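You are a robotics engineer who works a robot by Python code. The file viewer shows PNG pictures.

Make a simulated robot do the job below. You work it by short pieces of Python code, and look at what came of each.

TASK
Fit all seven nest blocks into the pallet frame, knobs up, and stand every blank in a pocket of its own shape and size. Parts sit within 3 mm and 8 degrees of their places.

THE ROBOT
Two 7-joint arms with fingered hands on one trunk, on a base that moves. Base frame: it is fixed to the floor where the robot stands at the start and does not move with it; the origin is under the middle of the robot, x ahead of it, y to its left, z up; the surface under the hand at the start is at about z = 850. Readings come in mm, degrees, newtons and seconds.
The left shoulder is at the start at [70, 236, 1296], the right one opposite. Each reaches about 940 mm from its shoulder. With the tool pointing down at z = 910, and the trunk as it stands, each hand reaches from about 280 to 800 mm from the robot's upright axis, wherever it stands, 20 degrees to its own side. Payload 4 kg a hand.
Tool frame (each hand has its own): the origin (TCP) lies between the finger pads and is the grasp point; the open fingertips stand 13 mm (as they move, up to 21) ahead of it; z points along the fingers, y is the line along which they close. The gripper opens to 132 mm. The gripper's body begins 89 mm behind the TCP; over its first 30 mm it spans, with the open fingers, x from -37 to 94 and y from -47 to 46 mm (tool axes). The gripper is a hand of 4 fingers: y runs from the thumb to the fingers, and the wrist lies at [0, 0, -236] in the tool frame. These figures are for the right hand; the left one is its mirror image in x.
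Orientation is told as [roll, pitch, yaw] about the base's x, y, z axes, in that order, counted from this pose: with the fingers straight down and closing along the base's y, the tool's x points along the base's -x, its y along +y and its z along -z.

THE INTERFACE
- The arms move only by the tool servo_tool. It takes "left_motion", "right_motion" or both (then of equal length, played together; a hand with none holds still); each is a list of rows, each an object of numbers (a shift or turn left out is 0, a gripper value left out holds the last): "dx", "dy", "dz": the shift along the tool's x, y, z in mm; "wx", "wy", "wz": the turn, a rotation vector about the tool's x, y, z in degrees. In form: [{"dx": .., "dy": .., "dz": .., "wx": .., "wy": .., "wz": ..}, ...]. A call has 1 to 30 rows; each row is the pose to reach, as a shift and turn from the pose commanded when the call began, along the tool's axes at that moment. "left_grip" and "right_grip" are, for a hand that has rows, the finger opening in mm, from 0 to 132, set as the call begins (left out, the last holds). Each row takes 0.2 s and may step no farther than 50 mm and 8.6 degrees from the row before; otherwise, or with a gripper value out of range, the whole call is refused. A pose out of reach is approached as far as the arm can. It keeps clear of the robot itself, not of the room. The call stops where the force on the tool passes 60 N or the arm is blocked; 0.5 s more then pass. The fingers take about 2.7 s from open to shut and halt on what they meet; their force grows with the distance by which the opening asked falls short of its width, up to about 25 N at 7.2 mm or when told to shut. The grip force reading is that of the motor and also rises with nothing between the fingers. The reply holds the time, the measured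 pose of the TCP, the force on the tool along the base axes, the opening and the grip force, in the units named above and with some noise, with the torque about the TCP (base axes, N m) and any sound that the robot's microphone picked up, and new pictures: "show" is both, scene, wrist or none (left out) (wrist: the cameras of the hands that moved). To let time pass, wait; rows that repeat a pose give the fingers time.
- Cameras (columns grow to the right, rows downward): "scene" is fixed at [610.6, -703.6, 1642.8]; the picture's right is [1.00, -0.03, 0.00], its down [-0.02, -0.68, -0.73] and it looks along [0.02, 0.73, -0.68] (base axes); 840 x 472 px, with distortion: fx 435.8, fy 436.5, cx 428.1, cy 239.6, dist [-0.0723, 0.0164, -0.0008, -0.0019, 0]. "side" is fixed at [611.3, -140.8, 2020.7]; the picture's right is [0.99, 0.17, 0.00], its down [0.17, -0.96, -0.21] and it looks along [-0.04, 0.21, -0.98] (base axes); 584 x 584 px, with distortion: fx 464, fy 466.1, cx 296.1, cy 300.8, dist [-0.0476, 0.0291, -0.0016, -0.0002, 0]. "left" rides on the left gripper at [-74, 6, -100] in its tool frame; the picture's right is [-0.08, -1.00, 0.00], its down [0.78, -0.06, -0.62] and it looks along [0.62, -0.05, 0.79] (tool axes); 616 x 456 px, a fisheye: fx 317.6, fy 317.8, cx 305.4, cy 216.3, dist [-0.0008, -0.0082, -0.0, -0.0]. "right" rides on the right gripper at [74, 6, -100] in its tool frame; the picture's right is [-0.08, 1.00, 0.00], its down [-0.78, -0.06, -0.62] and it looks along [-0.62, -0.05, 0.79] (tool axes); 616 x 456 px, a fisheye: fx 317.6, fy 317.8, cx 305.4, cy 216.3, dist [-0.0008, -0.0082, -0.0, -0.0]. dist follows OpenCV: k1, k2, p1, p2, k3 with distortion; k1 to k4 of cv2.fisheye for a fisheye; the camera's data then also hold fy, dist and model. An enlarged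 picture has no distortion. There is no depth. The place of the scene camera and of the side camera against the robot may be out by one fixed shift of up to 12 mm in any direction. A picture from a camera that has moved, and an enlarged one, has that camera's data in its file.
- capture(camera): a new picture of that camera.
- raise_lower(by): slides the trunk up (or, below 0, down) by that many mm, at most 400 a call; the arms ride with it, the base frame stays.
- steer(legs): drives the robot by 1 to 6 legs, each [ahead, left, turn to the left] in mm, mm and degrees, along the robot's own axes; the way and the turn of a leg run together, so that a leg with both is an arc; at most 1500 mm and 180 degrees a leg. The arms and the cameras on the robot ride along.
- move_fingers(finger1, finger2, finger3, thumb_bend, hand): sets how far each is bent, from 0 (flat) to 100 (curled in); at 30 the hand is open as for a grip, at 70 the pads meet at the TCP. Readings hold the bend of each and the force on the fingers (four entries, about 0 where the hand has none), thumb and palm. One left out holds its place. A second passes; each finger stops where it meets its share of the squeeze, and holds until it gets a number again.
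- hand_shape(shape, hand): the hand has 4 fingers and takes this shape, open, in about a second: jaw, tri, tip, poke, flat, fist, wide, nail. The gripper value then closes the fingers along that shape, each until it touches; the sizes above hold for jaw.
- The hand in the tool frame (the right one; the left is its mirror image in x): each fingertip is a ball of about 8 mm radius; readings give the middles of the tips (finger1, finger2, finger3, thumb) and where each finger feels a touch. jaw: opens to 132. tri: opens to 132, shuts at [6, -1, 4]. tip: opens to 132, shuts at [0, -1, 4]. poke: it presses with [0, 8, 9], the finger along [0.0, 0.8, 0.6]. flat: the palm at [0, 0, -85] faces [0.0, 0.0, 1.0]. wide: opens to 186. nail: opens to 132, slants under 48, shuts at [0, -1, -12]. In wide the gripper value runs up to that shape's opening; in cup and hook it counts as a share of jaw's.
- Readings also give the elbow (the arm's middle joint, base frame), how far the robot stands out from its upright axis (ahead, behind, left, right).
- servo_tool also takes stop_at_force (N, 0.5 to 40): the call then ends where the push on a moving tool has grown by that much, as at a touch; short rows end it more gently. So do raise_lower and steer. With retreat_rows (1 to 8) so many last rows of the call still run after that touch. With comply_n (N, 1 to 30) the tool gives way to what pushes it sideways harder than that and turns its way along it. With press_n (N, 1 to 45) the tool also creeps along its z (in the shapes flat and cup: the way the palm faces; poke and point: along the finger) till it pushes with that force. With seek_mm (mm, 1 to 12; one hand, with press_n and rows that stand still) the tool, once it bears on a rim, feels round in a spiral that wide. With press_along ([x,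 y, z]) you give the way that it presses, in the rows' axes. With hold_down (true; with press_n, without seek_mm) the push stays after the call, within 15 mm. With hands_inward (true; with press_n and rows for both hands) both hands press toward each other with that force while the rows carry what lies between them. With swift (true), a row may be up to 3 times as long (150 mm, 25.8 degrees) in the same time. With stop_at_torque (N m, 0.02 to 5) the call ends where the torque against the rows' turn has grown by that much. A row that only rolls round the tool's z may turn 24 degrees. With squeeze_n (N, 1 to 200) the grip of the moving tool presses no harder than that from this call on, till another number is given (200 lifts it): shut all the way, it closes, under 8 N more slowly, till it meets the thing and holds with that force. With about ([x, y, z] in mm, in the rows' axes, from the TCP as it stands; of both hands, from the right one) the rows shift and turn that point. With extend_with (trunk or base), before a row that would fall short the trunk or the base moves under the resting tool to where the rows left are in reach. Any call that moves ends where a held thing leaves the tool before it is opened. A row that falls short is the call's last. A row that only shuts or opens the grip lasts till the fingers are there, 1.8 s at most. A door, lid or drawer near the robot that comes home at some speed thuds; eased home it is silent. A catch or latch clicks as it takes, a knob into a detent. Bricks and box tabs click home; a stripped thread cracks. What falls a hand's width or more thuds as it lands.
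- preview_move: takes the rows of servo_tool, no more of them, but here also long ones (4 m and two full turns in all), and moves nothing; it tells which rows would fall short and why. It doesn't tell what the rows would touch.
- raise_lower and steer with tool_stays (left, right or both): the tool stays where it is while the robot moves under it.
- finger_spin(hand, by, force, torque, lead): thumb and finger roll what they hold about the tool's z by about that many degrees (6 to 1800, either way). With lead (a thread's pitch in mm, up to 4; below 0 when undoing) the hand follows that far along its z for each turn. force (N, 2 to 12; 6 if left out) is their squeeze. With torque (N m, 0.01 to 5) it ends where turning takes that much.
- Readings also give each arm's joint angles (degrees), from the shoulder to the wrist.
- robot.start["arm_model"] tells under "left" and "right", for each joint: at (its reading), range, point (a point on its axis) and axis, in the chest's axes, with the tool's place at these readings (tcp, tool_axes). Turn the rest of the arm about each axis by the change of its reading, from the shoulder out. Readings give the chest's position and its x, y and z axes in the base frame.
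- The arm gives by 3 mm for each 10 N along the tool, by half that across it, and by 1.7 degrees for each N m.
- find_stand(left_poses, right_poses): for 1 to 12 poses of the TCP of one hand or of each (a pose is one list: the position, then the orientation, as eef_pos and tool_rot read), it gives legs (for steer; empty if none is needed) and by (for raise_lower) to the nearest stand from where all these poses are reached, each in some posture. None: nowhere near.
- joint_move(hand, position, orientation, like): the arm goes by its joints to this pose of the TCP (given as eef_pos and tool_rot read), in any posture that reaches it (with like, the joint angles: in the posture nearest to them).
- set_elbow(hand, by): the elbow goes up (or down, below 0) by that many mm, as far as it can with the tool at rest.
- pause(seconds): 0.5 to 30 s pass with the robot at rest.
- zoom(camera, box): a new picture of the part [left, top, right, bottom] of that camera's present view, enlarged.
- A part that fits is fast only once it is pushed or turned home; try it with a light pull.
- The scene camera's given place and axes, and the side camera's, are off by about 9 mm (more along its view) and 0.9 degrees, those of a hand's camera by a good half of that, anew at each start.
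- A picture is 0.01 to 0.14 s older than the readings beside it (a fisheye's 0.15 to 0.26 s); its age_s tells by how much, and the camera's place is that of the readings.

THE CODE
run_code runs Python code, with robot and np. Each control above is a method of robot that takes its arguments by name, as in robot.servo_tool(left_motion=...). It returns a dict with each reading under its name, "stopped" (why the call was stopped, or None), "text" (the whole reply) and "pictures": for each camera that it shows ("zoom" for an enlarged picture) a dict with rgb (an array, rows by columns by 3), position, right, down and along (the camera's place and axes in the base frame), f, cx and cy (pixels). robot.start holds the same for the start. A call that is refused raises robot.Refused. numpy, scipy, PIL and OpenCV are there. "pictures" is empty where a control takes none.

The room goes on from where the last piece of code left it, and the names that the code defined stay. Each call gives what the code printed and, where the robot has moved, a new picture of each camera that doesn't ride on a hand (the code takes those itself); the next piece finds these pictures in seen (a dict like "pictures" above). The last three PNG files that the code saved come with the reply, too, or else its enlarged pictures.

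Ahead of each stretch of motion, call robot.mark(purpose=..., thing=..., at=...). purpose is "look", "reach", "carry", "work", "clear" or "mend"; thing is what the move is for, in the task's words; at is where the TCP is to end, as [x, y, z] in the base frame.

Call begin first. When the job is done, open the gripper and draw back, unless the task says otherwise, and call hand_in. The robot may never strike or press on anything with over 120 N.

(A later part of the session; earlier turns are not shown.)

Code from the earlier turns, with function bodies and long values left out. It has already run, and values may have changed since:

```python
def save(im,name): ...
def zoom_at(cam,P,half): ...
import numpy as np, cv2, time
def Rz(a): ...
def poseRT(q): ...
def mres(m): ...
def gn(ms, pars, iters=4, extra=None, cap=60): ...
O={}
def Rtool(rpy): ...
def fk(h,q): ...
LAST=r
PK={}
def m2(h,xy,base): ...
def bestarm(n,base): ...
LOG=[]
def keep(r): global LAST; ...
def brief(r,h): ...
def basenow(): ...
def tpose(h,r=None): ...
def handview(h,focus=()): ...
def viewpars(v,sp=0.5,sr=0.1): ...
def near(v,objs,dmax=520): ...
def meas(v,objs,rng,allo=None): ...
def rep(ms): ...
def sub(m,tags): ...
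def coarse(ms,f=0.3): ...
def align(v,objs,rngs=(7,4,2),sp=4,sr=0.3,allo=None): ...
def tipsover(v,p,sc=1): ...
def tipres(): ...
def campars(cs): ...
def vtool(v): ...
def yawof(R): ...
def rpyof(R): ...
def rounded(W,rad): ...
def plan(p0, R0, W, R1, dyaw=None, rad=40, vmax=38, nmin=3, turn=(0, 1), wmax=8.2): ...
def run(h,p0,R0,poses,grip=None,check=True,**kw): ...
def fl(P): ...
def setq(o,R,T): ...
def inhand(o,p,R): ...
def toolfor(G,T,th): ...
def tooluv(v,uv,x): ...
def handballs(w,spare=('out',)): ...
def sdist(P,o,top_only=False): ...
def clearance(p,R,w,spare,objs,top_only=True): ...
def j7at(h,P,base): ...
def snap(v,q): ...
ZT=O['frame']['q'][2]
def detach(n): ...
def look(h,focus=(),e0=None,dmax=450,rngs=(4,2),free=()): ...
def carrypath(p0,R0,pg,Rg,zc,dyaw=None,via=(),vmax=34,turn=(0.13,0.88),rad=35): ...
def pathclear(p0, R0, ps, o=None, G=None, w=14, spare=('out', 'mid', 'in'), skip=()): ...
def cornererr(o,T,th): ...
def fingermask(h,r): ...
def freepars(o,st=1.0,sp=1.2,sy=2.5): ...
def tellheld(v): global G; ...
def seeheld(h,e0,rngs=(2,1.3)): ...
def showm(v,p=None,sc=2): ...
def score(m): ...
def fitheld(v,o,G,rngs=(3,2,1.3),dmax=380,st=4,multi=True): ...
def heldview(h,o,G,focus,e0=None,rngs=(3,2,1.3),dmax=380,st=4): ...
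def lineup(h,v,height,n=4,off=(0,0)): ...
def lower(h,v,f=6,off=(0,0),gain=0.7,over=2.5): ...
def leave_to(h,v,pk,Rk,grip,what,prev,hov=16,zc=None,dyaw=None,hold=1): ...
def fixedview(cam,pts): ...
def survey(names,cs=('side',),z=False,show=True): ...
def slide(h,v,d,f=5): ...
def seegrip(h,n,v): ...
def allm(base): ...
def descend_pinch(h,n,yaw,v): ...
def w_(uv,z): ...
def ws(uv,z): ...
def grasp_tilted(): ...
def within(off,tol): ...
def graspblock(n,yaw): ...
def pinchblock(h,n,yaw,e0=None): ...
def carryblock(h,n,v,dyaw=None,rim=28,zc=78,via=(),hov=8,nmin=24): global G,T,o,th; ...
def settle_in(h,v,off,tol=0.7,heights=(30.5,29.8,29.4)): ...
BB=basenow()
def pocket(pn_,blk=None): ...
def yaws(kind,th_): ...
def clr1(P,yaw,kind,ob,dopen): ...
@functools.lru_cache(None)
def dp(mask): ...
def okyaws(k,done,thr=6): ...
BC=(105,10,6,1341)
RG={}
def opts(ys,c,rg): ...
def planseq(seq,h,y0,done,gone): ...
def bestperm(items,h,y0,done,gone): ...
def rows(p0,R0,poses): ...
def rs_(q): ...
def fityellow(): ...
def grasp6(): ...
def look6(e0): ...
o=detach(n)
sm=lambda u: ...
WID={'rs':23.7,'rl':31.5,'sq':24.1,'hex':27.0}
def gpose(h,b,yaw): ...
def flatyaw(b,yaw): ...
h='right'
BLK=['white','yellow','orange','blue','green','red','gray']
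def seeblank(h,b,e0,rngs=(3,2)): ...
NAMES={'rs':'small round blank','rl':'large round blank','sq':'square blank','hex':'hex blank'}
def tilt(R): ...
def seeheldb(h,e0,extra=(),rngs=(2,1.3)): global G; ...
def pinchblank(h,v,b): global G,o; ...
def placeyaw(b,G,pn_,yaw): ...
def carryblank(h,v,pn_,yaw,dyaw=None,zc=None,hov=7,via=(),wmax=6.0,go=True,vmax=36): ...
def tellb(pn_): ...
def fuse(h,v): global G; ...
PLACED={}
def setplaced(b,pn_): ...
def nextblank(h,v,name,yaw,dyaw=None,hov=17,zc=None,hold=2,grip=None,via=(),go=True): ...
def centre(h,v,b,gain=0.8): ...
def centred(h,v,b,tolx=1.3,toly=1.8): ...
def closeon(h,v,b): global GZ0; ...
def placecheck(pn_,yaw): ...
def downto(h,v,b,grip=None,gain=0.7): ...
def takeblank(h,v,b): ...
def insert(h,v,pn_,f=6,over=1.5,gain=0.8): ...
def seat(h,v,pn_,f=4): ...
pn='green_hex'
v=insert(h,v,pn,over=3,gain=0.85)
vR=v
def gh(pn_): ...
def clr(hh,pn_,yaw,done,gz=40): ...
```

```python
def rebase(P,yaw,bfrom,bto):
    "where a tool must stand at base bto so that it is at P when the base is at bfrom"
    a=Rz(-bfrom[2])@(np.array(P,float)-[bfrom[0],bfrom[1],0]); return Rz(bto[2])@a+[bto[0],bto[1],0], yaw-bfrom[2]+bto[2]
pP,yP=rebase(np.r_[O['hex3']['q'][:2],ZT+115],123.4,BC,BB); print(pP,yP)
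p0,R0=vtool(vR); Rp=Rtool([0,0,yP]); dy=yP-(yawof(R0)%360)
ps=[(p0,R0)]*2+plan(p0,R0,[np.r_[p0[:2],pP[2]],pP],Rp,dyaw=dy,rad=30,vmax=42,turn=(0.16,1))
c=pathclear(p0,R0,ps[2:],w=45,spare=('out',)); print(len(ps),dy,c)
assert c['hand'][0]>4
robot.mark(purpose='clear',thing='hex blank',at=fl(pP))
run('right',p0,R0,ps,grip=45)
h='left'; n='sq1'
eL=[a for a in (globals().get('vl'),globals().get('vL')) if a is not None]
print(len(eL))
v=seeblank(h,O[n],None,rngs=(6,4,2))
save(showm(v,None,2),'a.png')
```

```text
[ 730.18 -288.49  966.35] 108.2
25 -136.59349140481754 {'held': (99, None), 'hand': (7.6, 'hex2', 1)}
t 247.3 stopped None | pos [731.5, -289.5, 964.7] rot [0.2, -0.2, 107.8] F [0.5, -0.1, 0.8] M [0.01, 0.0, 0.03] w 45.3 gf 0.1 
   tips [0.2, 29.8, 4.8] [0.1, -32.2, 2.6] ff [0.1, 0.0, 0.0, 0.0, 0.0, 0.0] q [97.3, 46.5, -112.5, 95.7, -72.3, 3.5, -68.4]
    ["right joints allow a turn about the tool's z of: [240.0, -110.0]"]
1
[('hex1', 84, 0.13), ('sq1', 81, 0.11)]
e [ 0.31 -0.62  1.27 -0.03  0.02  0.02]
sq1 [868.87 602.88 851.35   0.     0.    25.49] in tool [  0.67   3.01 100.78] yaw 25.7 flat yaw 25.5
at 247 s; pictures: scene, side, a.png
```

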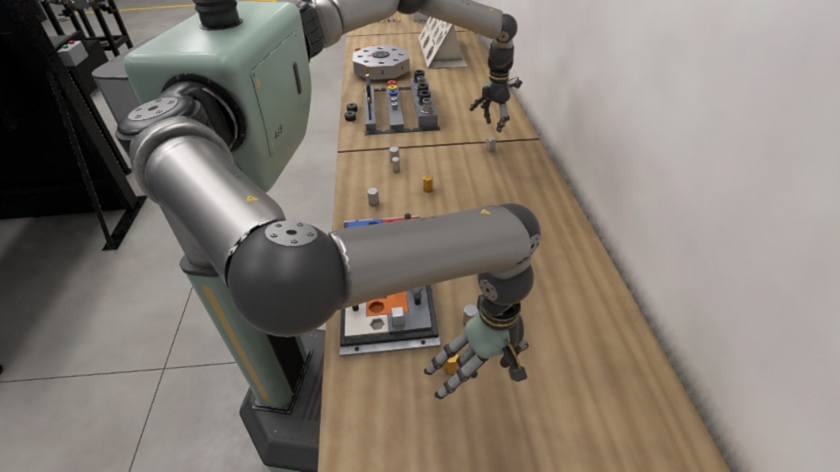

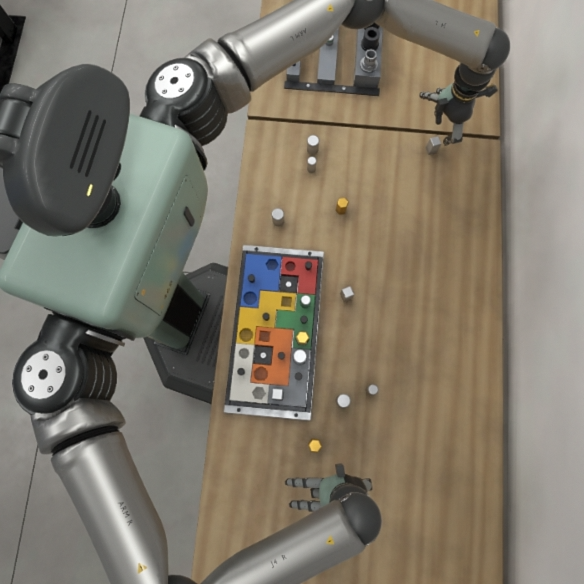

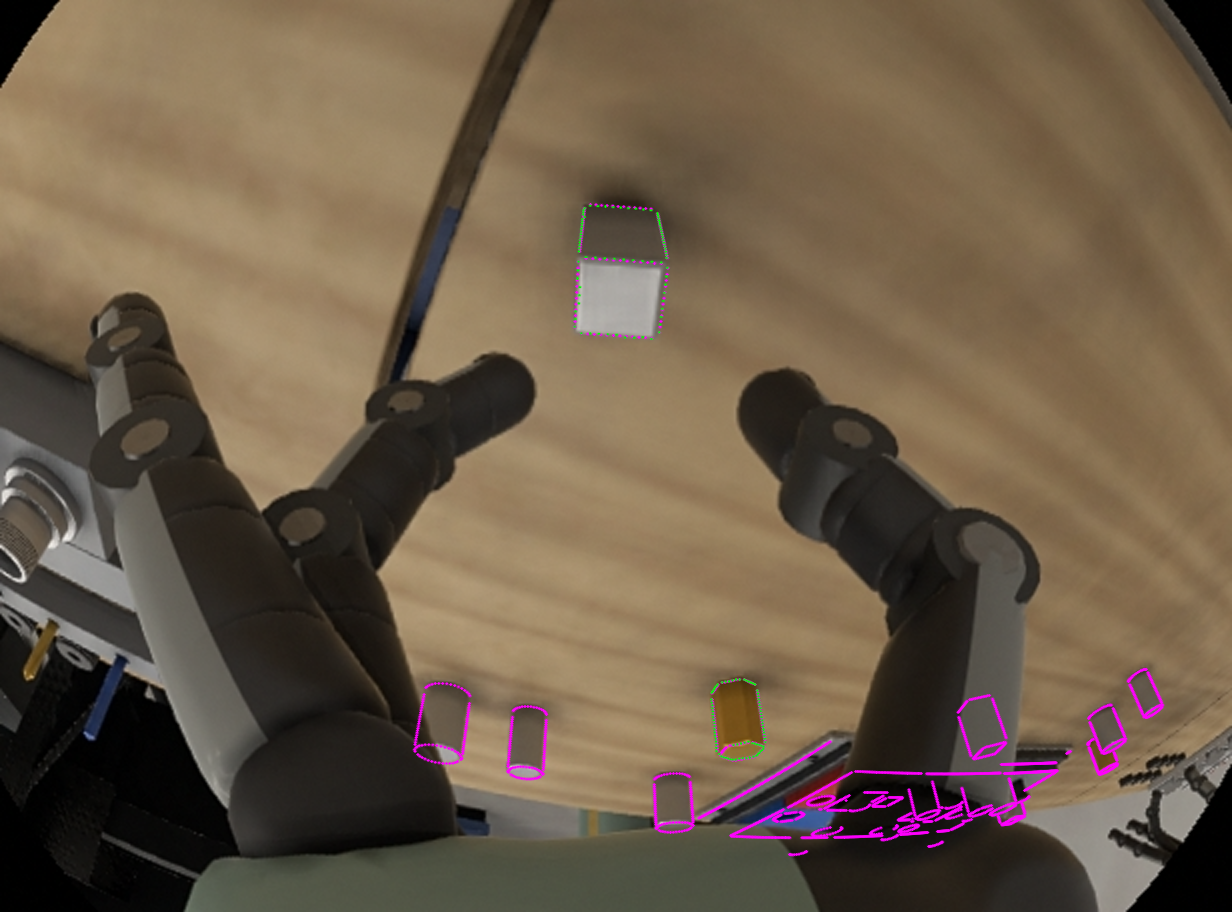

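```python
def downto(h,v,b,grip=None,gain=0.75):
    p0,R0=vtool(v); pk,Rk=gpose(h,b,flatyaw(b,yawof(R0))); d=pk-p0; far=-d[2]>30; xy=p0[:2]+d[:2]*(1 if far else gain)
    fr=(0.1,0.38,0.7,0.9,0.98,1.0) if far else (0.25,0.7,0.94,1.0)
    ps=[(np.r_[xy,p0[2]+d[2]*f],Rk) for f in fr]
    c=pathclear(p0,R0,ps,w=WID[b['kind']]+16,spare=('out','mid','in')); print(c); assert c['hand'][0]>2
    robot.mark(purpose='reach',thing=NAMES[b['kind']],at=fl(pk))
    run(h,p0,R0,ps,grip=grip,check=False); return seeblank(h,b,v['e'])
v,ok=takeblank(h,v,O[n])
pn='yellow_sq'
if ok: print(placecheck(pn,4.6)); ps=carryblank(h,v,pn,4.6,go=False,zc=ZT+124)
save(showm(v,None,2),'a.png')
```

```text
{'held': (99, None), 'hand': (6.5, 'sq1', 4)}
t 249.0 stopped None | pos [868.7, 603.8, 893.6] rot [0.1, 0.3, 25.5] F [0.6, -0.3, 0.0] M [0.0, 0.01, -0.01] w 43.1 gf 0.0 
   tips [-0.3, 28.9, 5.1] [-0.5, -31.1, 2.9] ff [0.0, 0.0, 0.0, 0.0, 0.0, 0.0] q [90.0, 56.2, -125.6, 52.1, -60.5, 21.0, -143.9]
    ["left joints allow a turn about the tool's z of: [40.0, -340.0]"]
[('rl1', 9, 0.28), ('rs1', 15, 0.27), ('hex1', 28, 0.19), ('sq1', 54, 0.03)]
e [ 0.03 -1.19  1.09 -0.01  0.    0.05]
sq1 [869.35 602.64 851.35   0.     0.    25.3 ] in tool [-1.27 -1.15 40.72] yaw 25.6 flat yaw 25.3
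t 250.9 stopped None | pos [868.8, 603.8, 893.3] rot [0.1, 0.2, 25.5] F [-0.8, -0.4, -0.1] M [0.05, 0.01, 0.02] w 21.5 gf 25.0 
   tips [0.8, 16.4, 3.9] [-0.1, -18.9, 2.9] ff [0.0, 21.9, 0.0, 0.0, 21.9, 0.0] q [90.0, 56.2, -125.6, 52.1, -60.5, 21.0, -143.8]
    ["left joints allow a turn about the tool's z of: [40.0, -340.0]"]
[None, [-0.2, 12.7, 3.6], None, [-0.2, -12.2, 3.0]]
scores [159, 158, 160, 159, 108]
[('sq1', 66, 0.04)]
e [ 0.67 -0.55 -0.17 -0.   -0.01  0.  ] sd [1.58 1.58 1.59 0.1  0.1  0.1  1.61 1.61 1.63 0.85 1.11 0.97]
blank [869.24 602.99 850.26  -1.02  -0.26  25.49] height -1.1 in tool [-0.33 -1.09 40.23] axis [-0.06  0.96] | moved [ 0.94  0.06 -0.49] [-0.23  1.04]
GZ0 39.1 ok True
at place [546.5 107.9 906.7] 4.7 [(8.5, 'red'), (8.5, 'red'), (8.5, 'red')]
8.5
27 rows, yaw 4.7 {'held': (6.7, 'yellow', 27), 'hand': (18.3, 'red', 27)} {'held': (17.2, 'rs3', 22), 'hand': (37.2, 'red', 22)}
at 251 s; pictures: scene, side, a.png
```

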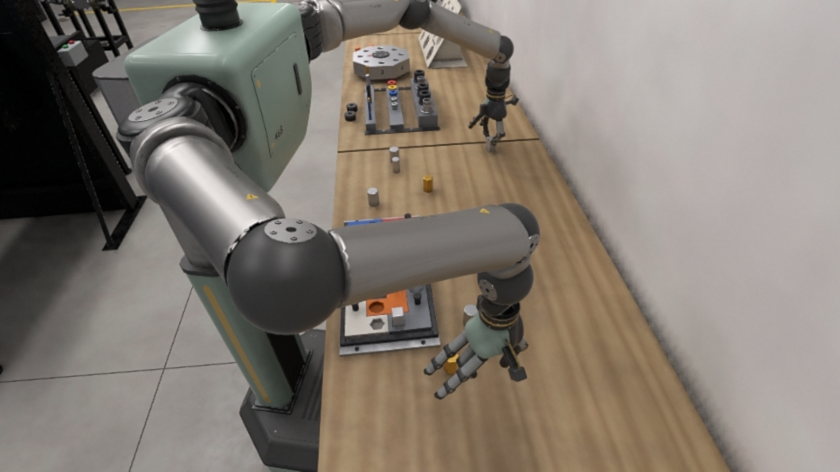

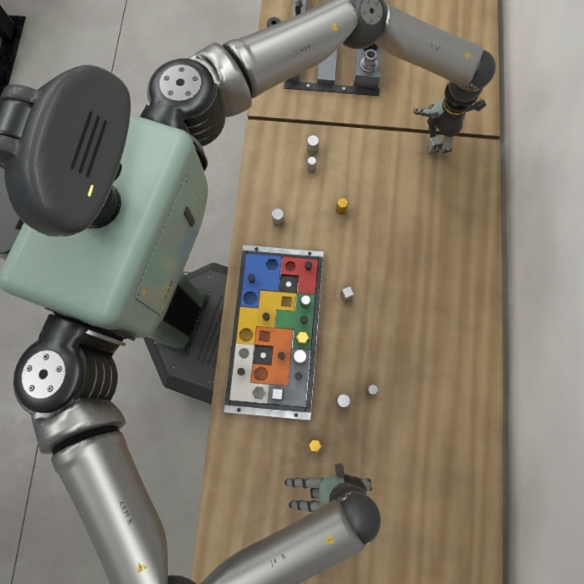

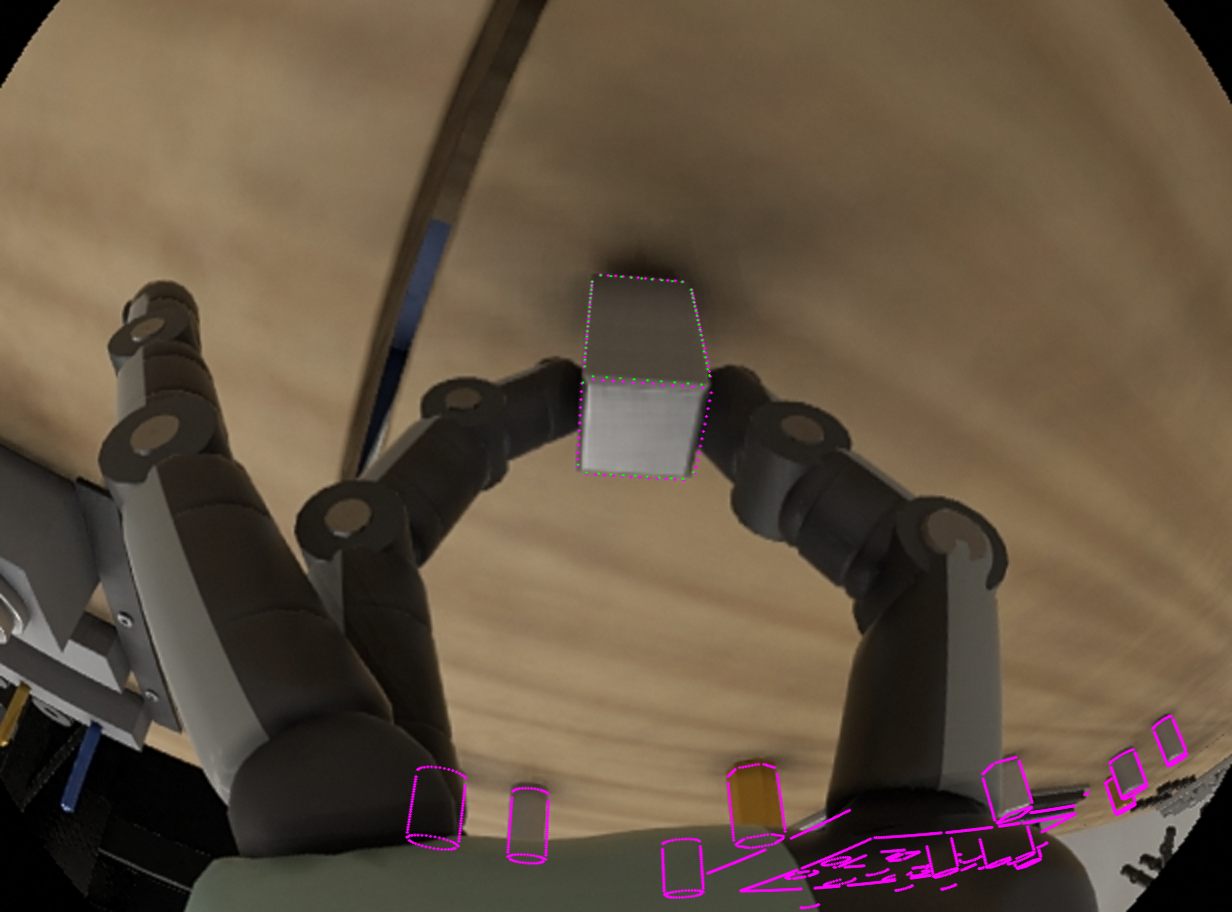

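```python
GZ0=40.8; fuse(h,v)
v=carryblank(h,v,pn,4.6,hov=6,zc=ZT+124,vmax=38); fuse(h,v); tellb(pn)
save(showm(v,None,2),'a.png'); save(showm(v,v['pics'][-1],1),'b.png')
```

```text
25 rows, yaw 4.7 {'held': (5.7, 'yellow', 25), 'hand': (18.0, 'red', 25)} {'held': (17.1, 'rs3', 20), 'hand': (40.6, 'red', 20)}
t 253.2 stopped stopped in row 9 (left hand): the held thing left the tool; the commanded pose is now the measured one | pos [823.7, 535.3, 976.8] rot [0.4, 0.0, 22.1] F [-0.3, -0.1, -0.4] M [-0.01, -0.03, 0.0] w 2.2 gf 0.0 
   tips [-0.3, 7.7, 5.2] [-0.4, -11.7, 3.5] ff [0.0, 0.1, 0.1, 0.0, 0.0, 0.0] q [104.8, 68.3, -120.4, 82.6, -74.2, 7.0, -134.8]
    ["left joints allow a turn about the tool's z of: [40.0, -310.0]", 'heard: thud', 'stopped in row 9 (left hand): the held thing left the tool; the commanded pose is now the measured one']
scores [0, 0, 0, 0, 0]
[]
e [0. 0. 0. 0. 0. 0.] sd [2.  2.  2.  0.1 0.1 0.1 2.5 2.5 2.5 4.  4.  2.5]
blank [824.6  535.82 935.12  -0.65  -0.38  22.16] height 83.8 in tool [-0.18 -1.11 40.51] axis [-0.06  0.96] | moved [-0. -0. -0.] [-0. -0.]
to pocket: dx dy [277.15 428.81] above floor 67.5 lean [-0.38  0.65] turn 17.6
at 253 s; pictures: scene, side, a.png, b.png
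```

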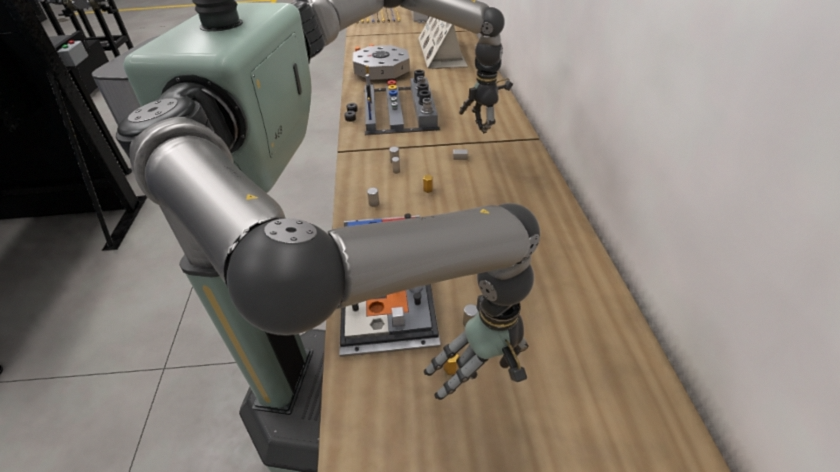

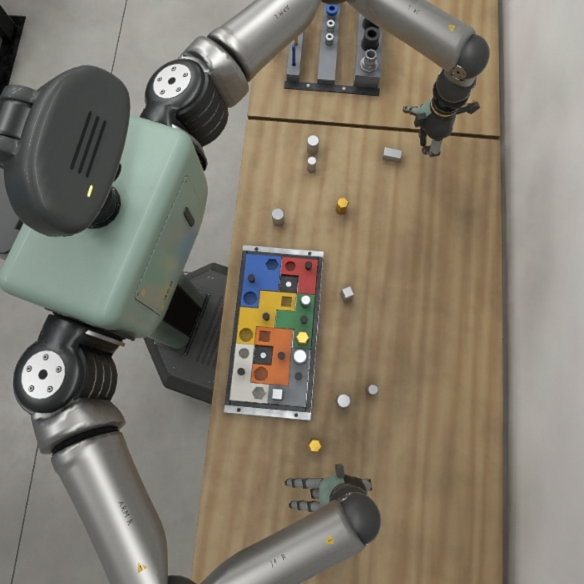

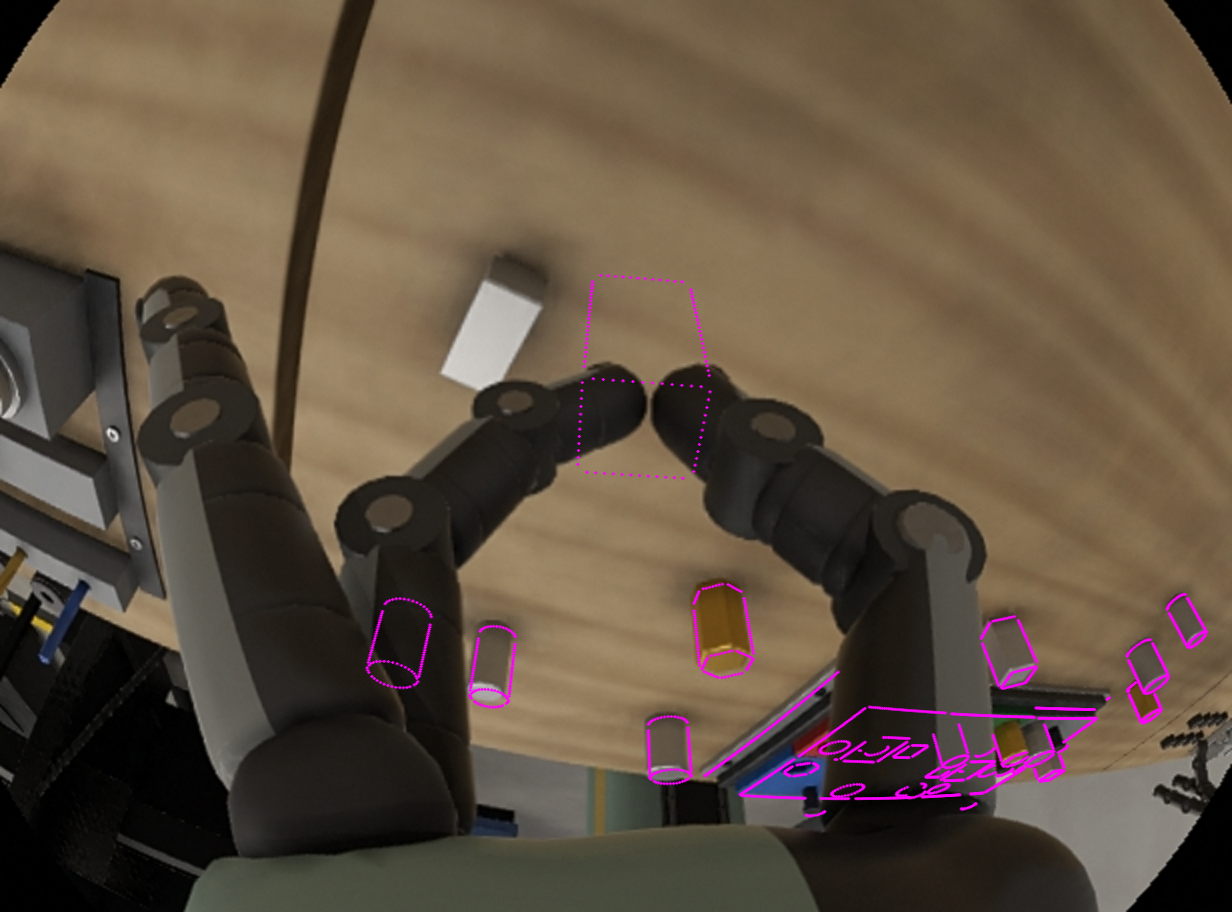

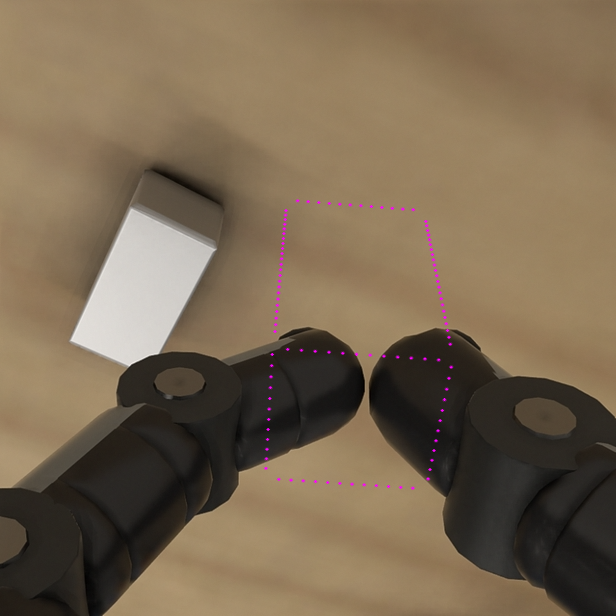

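```python
for i,a in enumerate(LOG):
    if a.get('stopped') and 'left the tool' in a['stopped']:
        hh='left' if 'left hand' in a['stopped'] else 'right'
        for b_ in (LOG[i-1],a): print(i,b_['t'],hh,b_[hh+'_eef_pos'],b_[hh+'_tool_rot'],b_[hh+'_grip_width'],b_[hh+'_finger forces'],b_[hh+'_joint angles'],b_[hh+'_fingertips'],b_['chest position'] if 'chest position' in b_ else '')
        print(a['stopped'])
print(poseRT(np.array([0,0,0,0,90,30.]))[0], poseRT(np.array([0,0,0,10,0,30.]))[0])
print(LAST['text'])
P=np.array([760,560,ZT+12])
a=zoom_at('side',P,25); save(a['rgb'],'a.png'); b=zoom_at('scene',P,25); save(b['rgb'],'b.png')
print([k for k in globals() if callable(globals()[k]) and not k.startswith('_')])
```

```text
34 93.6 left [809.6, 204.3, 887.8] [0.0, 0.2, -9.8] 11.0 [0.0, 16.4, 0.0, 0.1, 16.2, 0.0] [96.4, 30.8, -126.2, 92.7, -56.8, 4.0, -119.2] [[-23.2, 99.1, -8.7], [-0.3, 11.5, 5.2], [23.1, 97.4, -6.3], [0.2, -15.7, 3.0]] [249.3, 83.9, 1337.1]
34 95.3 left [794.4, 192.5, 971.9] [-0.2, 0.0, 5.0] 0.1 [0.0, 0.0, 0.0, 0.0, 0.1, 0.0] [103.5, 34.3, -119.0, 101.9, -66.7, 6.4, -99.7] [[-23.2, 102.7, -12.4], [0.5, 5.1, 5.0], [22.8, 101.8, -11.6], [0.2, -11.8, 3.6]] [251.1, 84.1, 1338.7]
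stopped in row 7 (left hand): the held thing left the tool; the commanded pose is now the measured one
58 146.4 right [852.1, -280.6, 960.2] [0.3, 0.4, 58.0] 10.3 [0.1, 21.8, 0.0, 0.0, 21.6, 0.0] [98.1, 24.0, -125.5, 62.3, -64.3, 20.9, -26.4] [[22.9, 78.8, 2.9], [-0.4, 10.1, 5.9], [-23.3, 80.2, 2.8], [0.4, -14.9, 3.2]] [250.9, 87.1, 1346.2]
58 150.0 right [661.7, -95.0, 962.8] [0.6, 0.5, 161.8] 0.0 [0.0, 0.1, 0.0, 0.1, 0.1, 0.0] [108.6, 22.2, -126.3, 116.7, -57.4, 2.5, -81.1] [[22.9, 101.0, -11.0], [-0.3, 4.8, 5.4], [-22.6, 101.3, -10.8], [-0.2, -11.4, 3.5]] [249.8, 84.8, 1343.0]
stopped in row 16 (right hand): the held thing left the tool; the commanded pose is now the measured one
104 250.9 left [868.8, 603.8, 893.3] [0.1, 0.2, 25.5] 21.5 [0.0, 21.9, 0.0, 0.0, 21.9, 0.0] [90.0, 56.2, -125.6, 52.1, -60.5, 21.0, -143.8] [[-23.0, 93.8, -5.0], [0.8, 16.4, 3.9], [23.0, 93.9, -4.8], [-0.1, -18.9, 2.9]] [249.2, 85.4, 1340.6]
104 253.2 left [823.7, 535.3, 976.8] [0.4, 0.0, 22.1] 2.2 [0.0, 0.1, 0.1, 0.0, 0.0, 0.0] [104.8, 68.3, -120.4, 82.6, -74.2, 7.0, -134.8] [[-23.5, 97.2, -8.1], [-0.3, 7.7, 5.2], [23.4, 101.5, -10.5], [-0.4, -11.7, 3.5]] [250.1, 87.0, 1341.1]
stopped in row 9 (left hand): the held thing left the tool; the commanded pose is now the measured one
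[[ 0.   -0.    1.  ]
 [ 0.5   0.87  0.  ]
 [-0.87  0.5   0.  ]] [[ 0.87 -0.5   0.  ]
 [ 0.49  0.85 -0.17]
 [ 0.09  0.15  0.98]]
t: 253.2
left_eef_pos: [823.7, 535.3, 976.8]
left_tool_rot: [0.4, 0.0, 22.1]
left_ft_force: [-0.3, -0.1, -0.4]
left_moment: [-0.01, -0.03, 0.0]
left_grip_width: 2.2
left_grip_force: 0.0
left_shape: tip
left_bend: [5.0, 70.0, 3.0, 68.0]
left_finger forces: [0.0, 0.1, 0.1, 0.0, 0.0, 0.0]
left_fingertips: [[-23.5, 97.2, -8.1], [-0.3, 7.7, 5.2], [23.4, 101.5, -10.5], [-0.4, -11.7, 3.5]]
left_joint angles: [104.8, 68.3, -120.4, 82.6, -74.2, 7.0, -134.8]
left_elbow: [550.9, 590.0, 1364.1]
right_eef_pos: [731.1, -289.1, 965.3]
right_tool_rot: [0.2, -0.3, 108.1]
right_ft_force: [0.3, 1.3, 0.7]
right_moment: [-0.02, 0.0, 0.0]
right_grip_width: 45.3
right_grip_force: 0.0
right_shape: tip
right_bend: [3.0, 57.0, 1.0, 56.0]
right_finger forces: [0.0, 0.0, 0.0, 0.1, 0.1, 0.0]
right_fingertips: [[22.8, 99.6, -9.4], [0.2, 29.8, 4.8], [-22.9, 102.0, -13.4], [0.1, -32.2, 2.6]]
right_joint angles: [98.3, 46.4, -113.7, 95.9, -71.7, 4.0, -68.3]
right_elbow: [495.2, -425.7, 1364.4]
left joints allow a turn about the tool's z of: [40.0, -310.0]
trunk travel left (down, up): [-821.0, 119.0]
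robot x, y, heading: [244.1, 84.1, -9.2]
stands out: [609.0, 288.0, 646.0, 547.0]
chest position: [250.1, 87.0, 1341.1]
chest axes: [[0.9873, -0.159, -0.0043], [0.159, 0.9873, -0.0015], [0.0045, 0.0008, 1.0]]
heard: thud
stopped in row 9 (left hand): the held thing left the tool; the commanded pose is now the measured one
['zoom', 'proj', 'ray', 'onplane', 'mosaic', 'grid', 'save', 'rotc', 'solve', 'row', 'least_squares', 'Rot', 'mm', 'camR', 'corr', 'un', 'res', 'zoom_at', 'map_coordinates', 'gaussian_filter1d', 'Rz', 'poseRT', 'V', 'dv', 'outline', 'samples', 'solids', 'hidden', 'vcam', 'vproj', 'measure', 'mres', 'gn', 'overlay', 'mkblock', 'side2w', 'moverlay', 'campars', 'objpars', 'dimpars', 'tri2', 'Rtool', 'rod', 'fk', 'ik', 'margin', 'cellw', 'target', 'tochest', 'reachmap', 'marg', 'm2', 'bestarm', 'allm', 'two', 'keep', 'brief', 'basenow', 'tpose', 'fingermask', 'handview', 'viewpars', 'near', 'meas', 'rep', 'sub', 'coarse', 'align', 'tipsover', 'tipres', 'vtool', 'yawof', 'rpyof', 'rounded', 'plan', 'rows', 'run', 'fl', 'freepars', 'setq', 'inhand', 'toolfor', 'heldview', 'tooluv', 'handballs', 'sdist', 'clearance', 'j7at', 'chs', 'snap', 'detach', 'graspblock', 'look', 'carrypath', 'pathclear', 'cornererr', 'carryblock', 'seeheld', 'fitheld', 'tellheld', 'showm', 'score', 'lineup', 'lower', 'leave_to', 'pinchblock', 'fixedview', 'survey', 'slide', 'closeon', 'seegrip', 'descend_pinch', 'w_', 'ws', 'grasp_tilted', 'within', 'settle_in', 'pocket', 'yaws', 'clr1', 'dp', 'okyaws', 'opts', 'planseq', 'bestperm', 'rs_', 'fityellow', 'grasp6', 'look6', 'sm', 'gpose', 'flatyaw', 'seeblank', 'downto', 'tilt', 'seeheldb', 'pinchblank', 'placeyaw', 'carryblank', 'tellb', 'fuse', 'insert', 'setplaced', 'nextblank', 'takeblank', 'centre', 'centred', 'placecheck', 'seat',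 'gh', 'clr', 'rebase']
at 253 s; pictures: a.png, b.png
```

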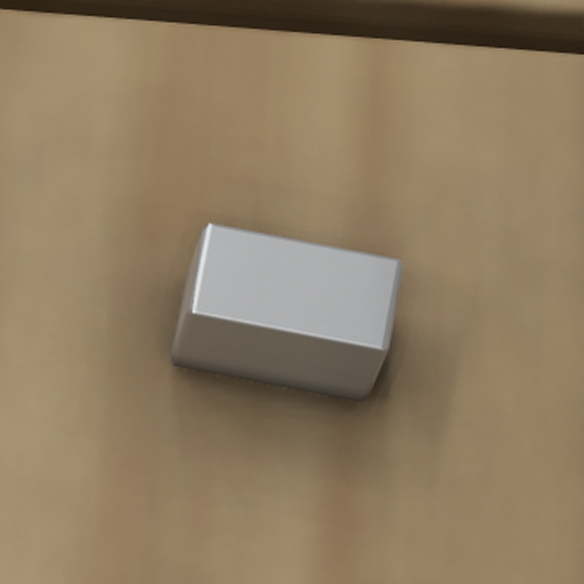

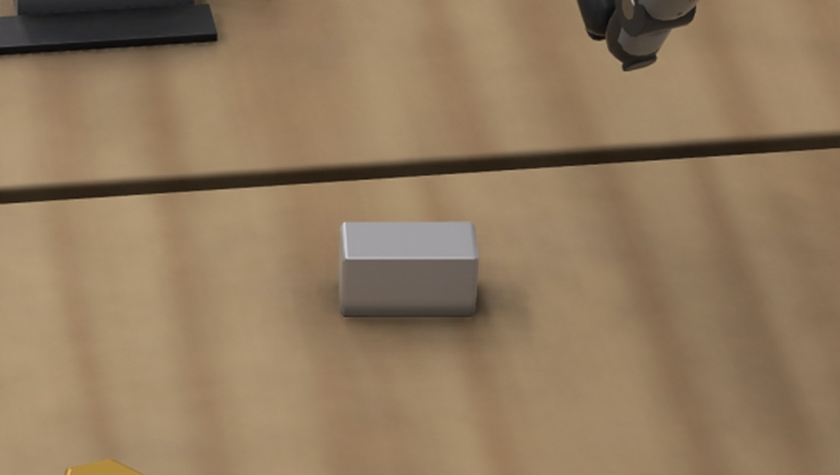

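```python
b=O['sq1']; b['q'][:]=[757-23.2,560,ZT+12.05,0,90,0]
vv=[fixedview(c,[np.array([757,560,ZT+12])]) for c in ('side','scene')]
c0=[];
for w,uv in zip(vv,([(209,224),(400,260),(386,348),(193,312)],[(345,222),(474,222),(477,258),(342,258)])):
    print(w.keys(),[ (p['rgb'].shape) for p in w['pics']])
for rng in (6,4,2.5,1.5,0.8):
    m=[a for w in vv for a in meas(w,[b],rng)]
    gn(m,[([b['q']],i,b['q'][i],(5,5,1,1,1,5)[i],lambda m:True) for i in (0,1,5)],3,cap=200)
    print(rng,b['q'],[(a['v']['cam'],len(a['w']),round(float(np.median(np.abs(mres(a)))),2)) for a in m])
for w in vv: w['ms']=[a for a in m if a['v'] is w]
save(showm(vv[0],vv[0]['pics'][-1],1),'a.png'); save(showm(vv[1],vv[1]['pics'][-1],1),'b.png')
save(showm(v,v['pics'][-1],1),'c.png')
```

```text
dict_keys(['cam', 'pics']) [(584, 584, 3)]
dict_keys(['cam', 'pics']) [(475, 840, 3)]
6 [738.49 560.62 863.4    0.    90.     2.42] [('side', 77, 0.84), ('scene', 76, 0.57)]
4 [738.78 560.86 863.4    0.    90.     1.81] [('side', 77, 0.53), ('scene', 78, 0.68)]
2.5 [738.9  561.12 863.4    0.    90.    -0.1 ] [('side', 77, 0.48), ('scene', 78, 0.67)]
1.5 [738.96 561.22 863.4    0.    90.    -1.39] [('side', 74, 0.41), ('scene', 78, 0.68)]
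0.8 [739.04 561.28 863.4    0.    90.    -3.21] [('side', 60, 0.3), ('scene', 57, 0.35)]
at 253 s; pictures: a.png, b.png, c.png
```

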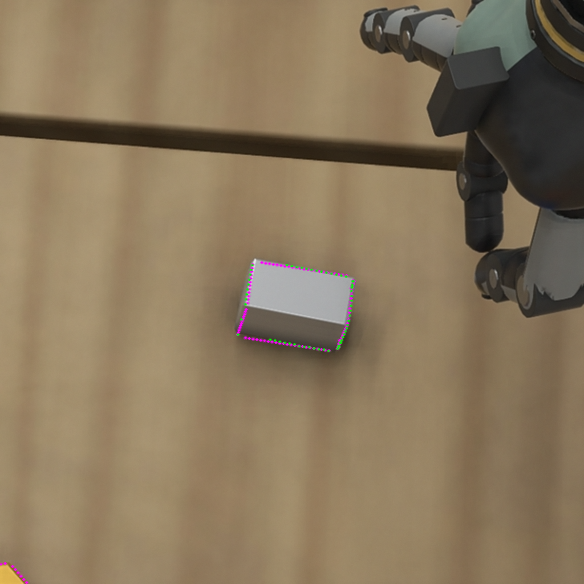

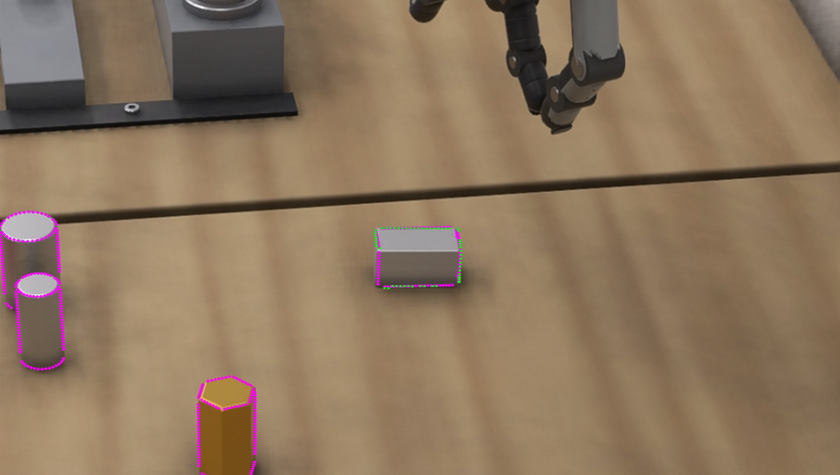

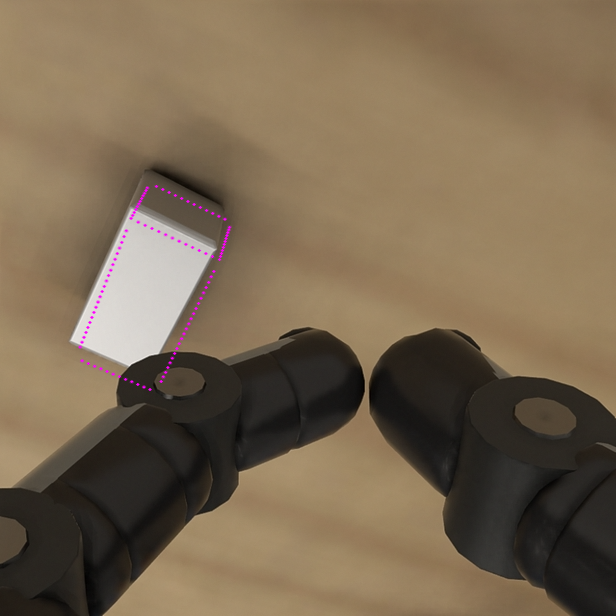

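```python
v=look(h,[(np.array([762,561,ZT+12]),90)],e0=None,free=[],rngs=(6,4,2))
print(vtool(v)[0],rpyof(vtool(v)[1]))
b2q=b['q'].copy()
for rng in (4,2.5,1.5,0.8):
    m=[a for w in vv+[v] for a in meas(w,[b],rng)]
    gn(m,[([b['q']],i,b['q'][i],(5,5,1,1,1,5)[i],lambda m:True) for i in (0,1,5)],3,cap=200)
    print(rng,b['q'],[(a['v']['cam'],len(a['w']),round(float(np.median(np.abs(mres(a)))),2)) for a in m])
save(showm(v,v['pics'][-1],1),'c.png')
def prev(h,p0,R0,poses):
    t=robot.preview_move(**{h+'_motion':rows(p0,R0,poses)})['text']; return t
p0,R0=vtool(v); th_=b['q'][5]; u=Rz(th_)@[1,0,0]
for al in (20,25,30):
    Rk=Rtool([0,al,th_]); pk=b['q'][:3]+u*(46.5-11.5)+[0,0,1.5]-Rk@[-0.3,-1.3,3.6]
    for ys in (th_,12):
        Rs=Rtool([0,al-90,ys]); psd=np.array([785,548,ZT+37])
        print(al,ys,pk,prev(h,p0,R0,[(pk+[0,0,25],Rk),(pk,Rk),(pk+[0,0,35],Rk),((pk+psd)/2+[0,0,35],Rtool([0,al-45,(th_+ys)/2])),(psd+[0,0,10],Rs),(psd,Rs),(psd+[0,0,3],Rtool([0,0,ys]))])[:400])
print({k:[(j['range']) for j in robot.start['arm_model']['left']['joints']] for k in [0]} if 'joints' in robot.start['arm_model']['left'] else robot.start['arm_model']['left'])
```

```text
[('rs1', 78, 0.15), ('hex1', 90, 0.13), ('sq1', 52, 0.27)]
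e [-1.17 -1.88  1.52 -0.01  0.06  0.06]
[822.73 534.61 977.23] [ 0.22 -0.11 22.3 ]
4 [739.16 561.32 863.4    0.    90.    -2.91] [('side', 77, 0.37), ('scene', 78, 0.69), ('left', 58, 0.3)]
2.5 [739.22 561.33 863.4    0.    90.    -2.83] [('side', 77, 0.37), ('scene', 77, 0.7), ('left', 57, 0.27)]
1.5 [739.34 561.33 863.4    0.    90.    -2.91] [('side', 69, 0.35), ('scene', 67, 0.43), ('left', 57, 0.26)]
0.8 [739.45 561.32 863.4    0.    90.    -3.27] [('side', 61, 0.23), ('scene', 60, 0.22), ('left', 50, 0.24)]
20 -3.2701477935410614 [775.41 560.57 868.39] left hand would fall short: row 5, 6, 7 (row 5: joint 1, 7 at its end (1 is at the shoulder); short by 6.0 mm and 13.0 degrees; another posture of the arm reaches the last pose; with extend_with the robot looks for a place from which the rows are in reach)
left fingertips at the last pose, as now bent (base frame): [[815.0, 645.0, 900.0], [787.0, 557.0, 886.0], [770.0, 652.0, 903.0], [785.0, 538.0
20 12 [775.41 560.57 868.39] left hand would fall short: row 5, 6, 7 (row 5: joint 1, 7 at its end (1 is at the shoulder); short by 6.0 mm and 14.0 degrees; another posture of the arm reaches the last pose; with extend_with the robot looks for a place from which the rows are in reach)
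left fingertips at the last pose, as now bent (base frame): [[789.0, 650.0, 900.0], [785.0, 557.0, 886.0], [743.0, 644.0, 903.0], [789.0, 538.0
25 -3.2701477935410614 [775.71 560.55 868.29] left hand would fall short: row 5, 6, 7 (row 5: joint 1, 7 at its end (1 is at the shoulder); short by 5.0 mm and 8.0 degrees; another posture of the arm reaches the last pose; with extend_with the robot looks for a place from which the rows are in reach)
left fingertips at the last pose, as now bent (base frame): [[815.0, 645.0, 900.0], [787.0, 557.0, 886.0], [770.0, 652.0, 903.0], [785.0, 538.0,
25 12 [775.71 560.55 868.29] left hand would fall short: row 5, 6, 7 (row 5: joint 7 at its end (1 is at the shoulder); short by 7.0 mm and 18.0 degrees; another posture of the arm reaches the last pose; with extend_with the robot looks for a place from which the rows are in reach)
left fingertips at the last pose, as now bent (base frame): [[789.0, 650.0, 900.0], [785.0, 557.0, 886.0], [743.0, 644.0, 903.0], [789.0, 538.0, 8
30 -3.2701477935410614 [776.   560.53 868.17] left hand would fall short: row 1, 2, 3, 5, 6 (row 1: joint 3, 7 at its end (1 is at the shoulder); short by 12.0 mm and 5.0 degrees; another posture of the arm reaches the last pose; with extend_with the robot looks for a place from which the rows are in reach)
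left fingertips at the last pose, as now bent (base frame): [[815.0, 645.0, 900.0], [787.0, 557.0, 886.0], [770.0, 652.0, 903.0], [785.0,
30 12 [776.   560.53 868.17] left hand would fall short: row 1, 2, 3, 5, 6 (row 1: joint 3, 7 at its end (1 is at the shoulder); short by 12.0 mm and 5.0 degrees; another posture of the arm reaches the last pose; with extend_with the robot looks for a place from which the rows are in reach)
left fingertips at the last pose, as now bent (base frame): [[789.0, 650.0, 900.0], [785.0, 557.0, 886.0], [743.0, 644.0, 903.0], [789.0,
{'at': array([ -17.85,  145.77,   34.93,  125.04,  -56.47,   42.42, -104.77]), 'range': array([[ -66.,  170.],
       [ -23.,  147.],
       [-147.,  147.],
       [   2.,  144.],
       [ -84.,   84.],
       [-115.,  115.],
       [-172.,  172.]]), 'point': array([[ 66.4, 162. ,   0.5],
       [ 66.4, 235.3,   0.5],
       [ 92.6, 293.9,  82.6],
       [181.2, 415.8, 276. ],
       [364.7, 222.6, 183.7],
       [416.2, 236.2, 126. ],
       [416.5, 236.2,  71. ]]), 'axis': array([[ 0.  , -1.  , -0.  ],
       [ 0.95,  0.  , -0.3 ],
       [-0.25, -0.56, -0.79],
       [ 0.41,  0.68, -0.61],
       [-0.71, -0.19, -0.68],
       [-0.26,  0.97, -0.  ],
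       [-0.  , -0.  ,  1.  ]]), 'slides': array([0., 0., 0., 0., 0., 0., 0.]), 'tcp': array([ 417.3,  236.2, -110.3]), 'tool_axes': array([[-1., -0., -0.],
       [-0.,  1.,  0.],
       [ 0.,  0., -1.]])}
at 253 s; pictures: scene, side, c.png
```

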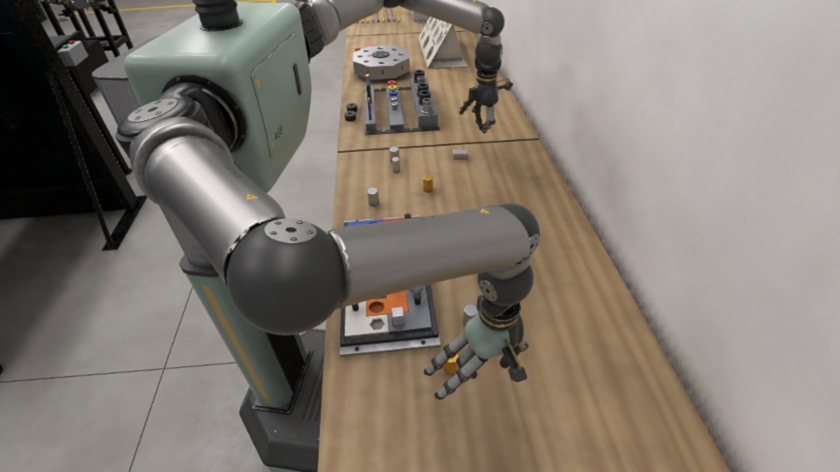

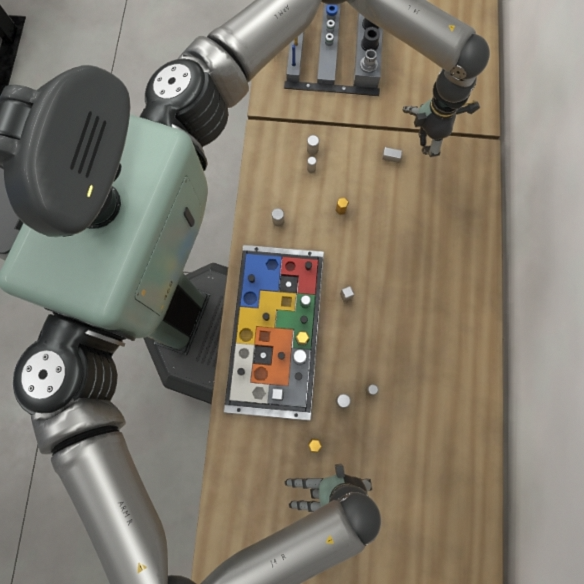

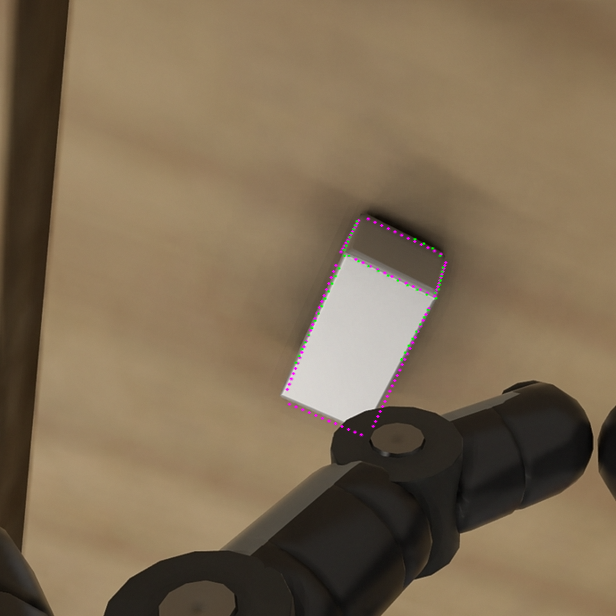

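```python
al=25; th_=-2.3; u=Rz(th_)@[1,0,0]
Rk=Rtool([0,al,th_]); pk=b['q'][:3]+u*(46.5-11.5)+[0,0,1.5]-Rk@[-0.3,-1.3,3.6]
def trial(xy,ys,al=25):
    Rk=Rtool([0,al,th_]); psd=np.r_[xy,ZT+37]
    P=[(pk+[0,0,25],Rk),(pk,Rk),(pk+[0,0,30],Rk)]
    for f in (0.2,0.4,0.6,0.8,1): P.append((np.r_[pk[:2]+(psd-pk)[:2]*f,ZT+60],Rtool([0,al-90*f,th_+(ys-th_)*f])))
    P.append((psd,Rtool([0,al-90,ys])))
    for f in (0.66,0.33,0): P.append((psd+[0,0,3],Rtool([0,(al-90)*f,ys])))
    return prev(h,p0,R0,P).split('\n')[0][:130]
for xy in ((785,548),(850,520),(850,400),(800,300),(900,300)):
    for ys in (15,35,55,75):
        print(xy,ys,trial(np.array(xy,float),ys))
save(np.zeros((8,8,3),np.uint8),'z.png')
```

```text
(785, 548) 15 left hand would fall short: row 8, 9, 10 (row 8: joint 7 at its end (1 is at the shoulder); short by 3.0 mm and 16.0 degrees; anot
(785, 548) 35 left hand would fall short: row 8, 9 (row 8: joint 3, 7 at its end (1 is at the shoulder); short by 1.0 mm and 5.0 degrees; anothe
(785, 548) 55 left hand would fall short: row 8, 9 (row 8: joint 3, 5 at its end (1 is at the shoulder); short by 2.0 mm and 6.0 degrees; anothe
(785, 548) 75 left hand would fall short: row 8, 9 (row 8: joint 3, 5 at its end (1 is at the shoulder); short by 2.0 mm and 12.0 degrees; anoth
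(850, 520) 15 left hand would fall short: row 8, 9 (row 8: joint 3, 7 at its end (1 is at the shoulder); short by 4.0 mm and 6.0 degrees; anothe
(850, 520) 35 every row is in reach
(850, 520) 55 every row is in reach
(850, 520) 75 left hand would fall short: row 8, 9 (row 8: joint 3, 5 at its end (1 is at the shoulder); short by 4.0 mm and 6.0 degrees; anothe
(850, 400) 15 left hand would fall short: row 8, 9 (row 8: joint 3, 7 at its end (1 is at the shoulder); short by 11.0 mm and 6.0 degrees; anoth
(850, 400) 35 every row is in reach
(850, 400) 55 left hand would fall short: row 8, 9 (row 8: joint 3, 5 at its end (1 is at the shoulder); short by 15.0 mm and 9.0 degrees; anoth
(850, 400) 75 left hand would fall short: row 8, 9, 10 (row 8: joint 3, 5 at its end (1 is at the shoulder); short by 18.0 mm and 12.0 degrees; 
(800, 300) 15 left hand would fall short: row 8, 9, 10, 11, 12 (row 8: joint 3, 7 at its end (1 is at the shoulder); short by 32.0 mm and 11.0 d
(800, 300) 35 left hand would fall short: row 8, 9, 10 (row 8: joint 3, 5 at its end (1 is at the shoulder); short by 39.0 mm and 15.0 degrees; 
(800, 300) 55 left hand would fall short: row 8, 9, 10 (row 8: joint 3, 5 at its end (1 is at the shoulder); short by 41.0 mm and 17.0 degrees; 
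(800, 300) 75 left hand would fall short: row 8, 9, 10 (row 8: joint 3, 5 at its end (1 is at the shoulder); short by 35.0 mm and 17.0 degrees; 
(900, 300) 15 every row is in reach
(900, 300) 35 every row is in reach
(900, 300) 55 left hand would fall short: row 8, 9 (row 8: joint 3, 5 at its end (1 is at the shoulder); short by 16.0 mm and 6.0 degrees; anoth
(900, 300) 75 left hand would fall short: row 8, 9, 10 (row 8: joint 3, 5 at its end (1 is at the shoulder); short by 29.0 mm and 12.0 degrees;
at 253 s; pictures: scene, side, z.png
```

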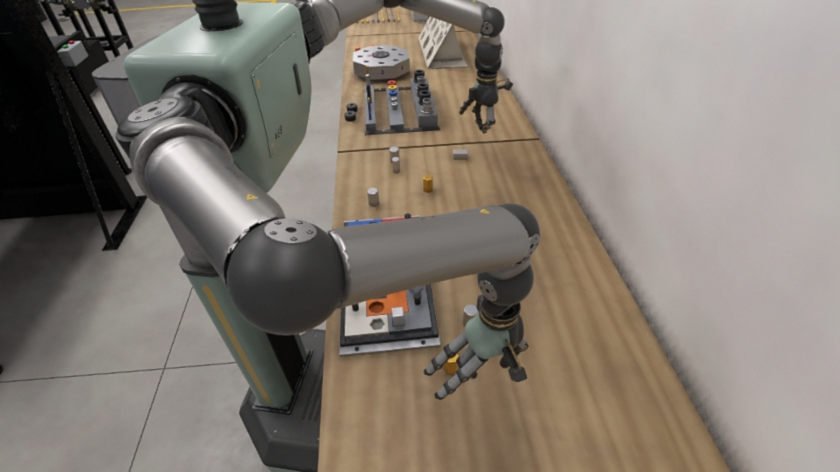

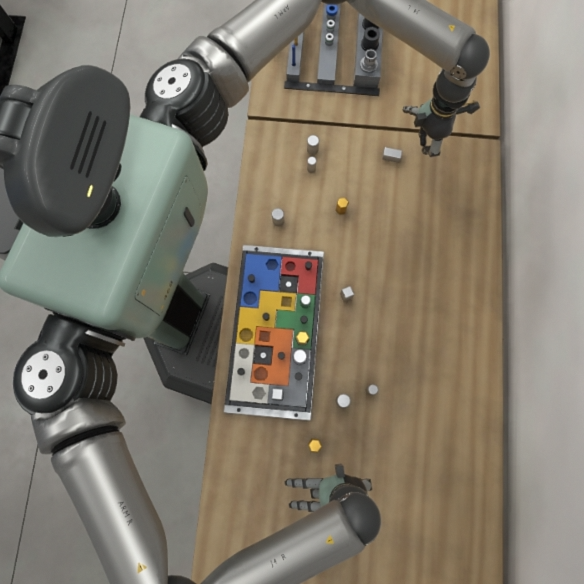

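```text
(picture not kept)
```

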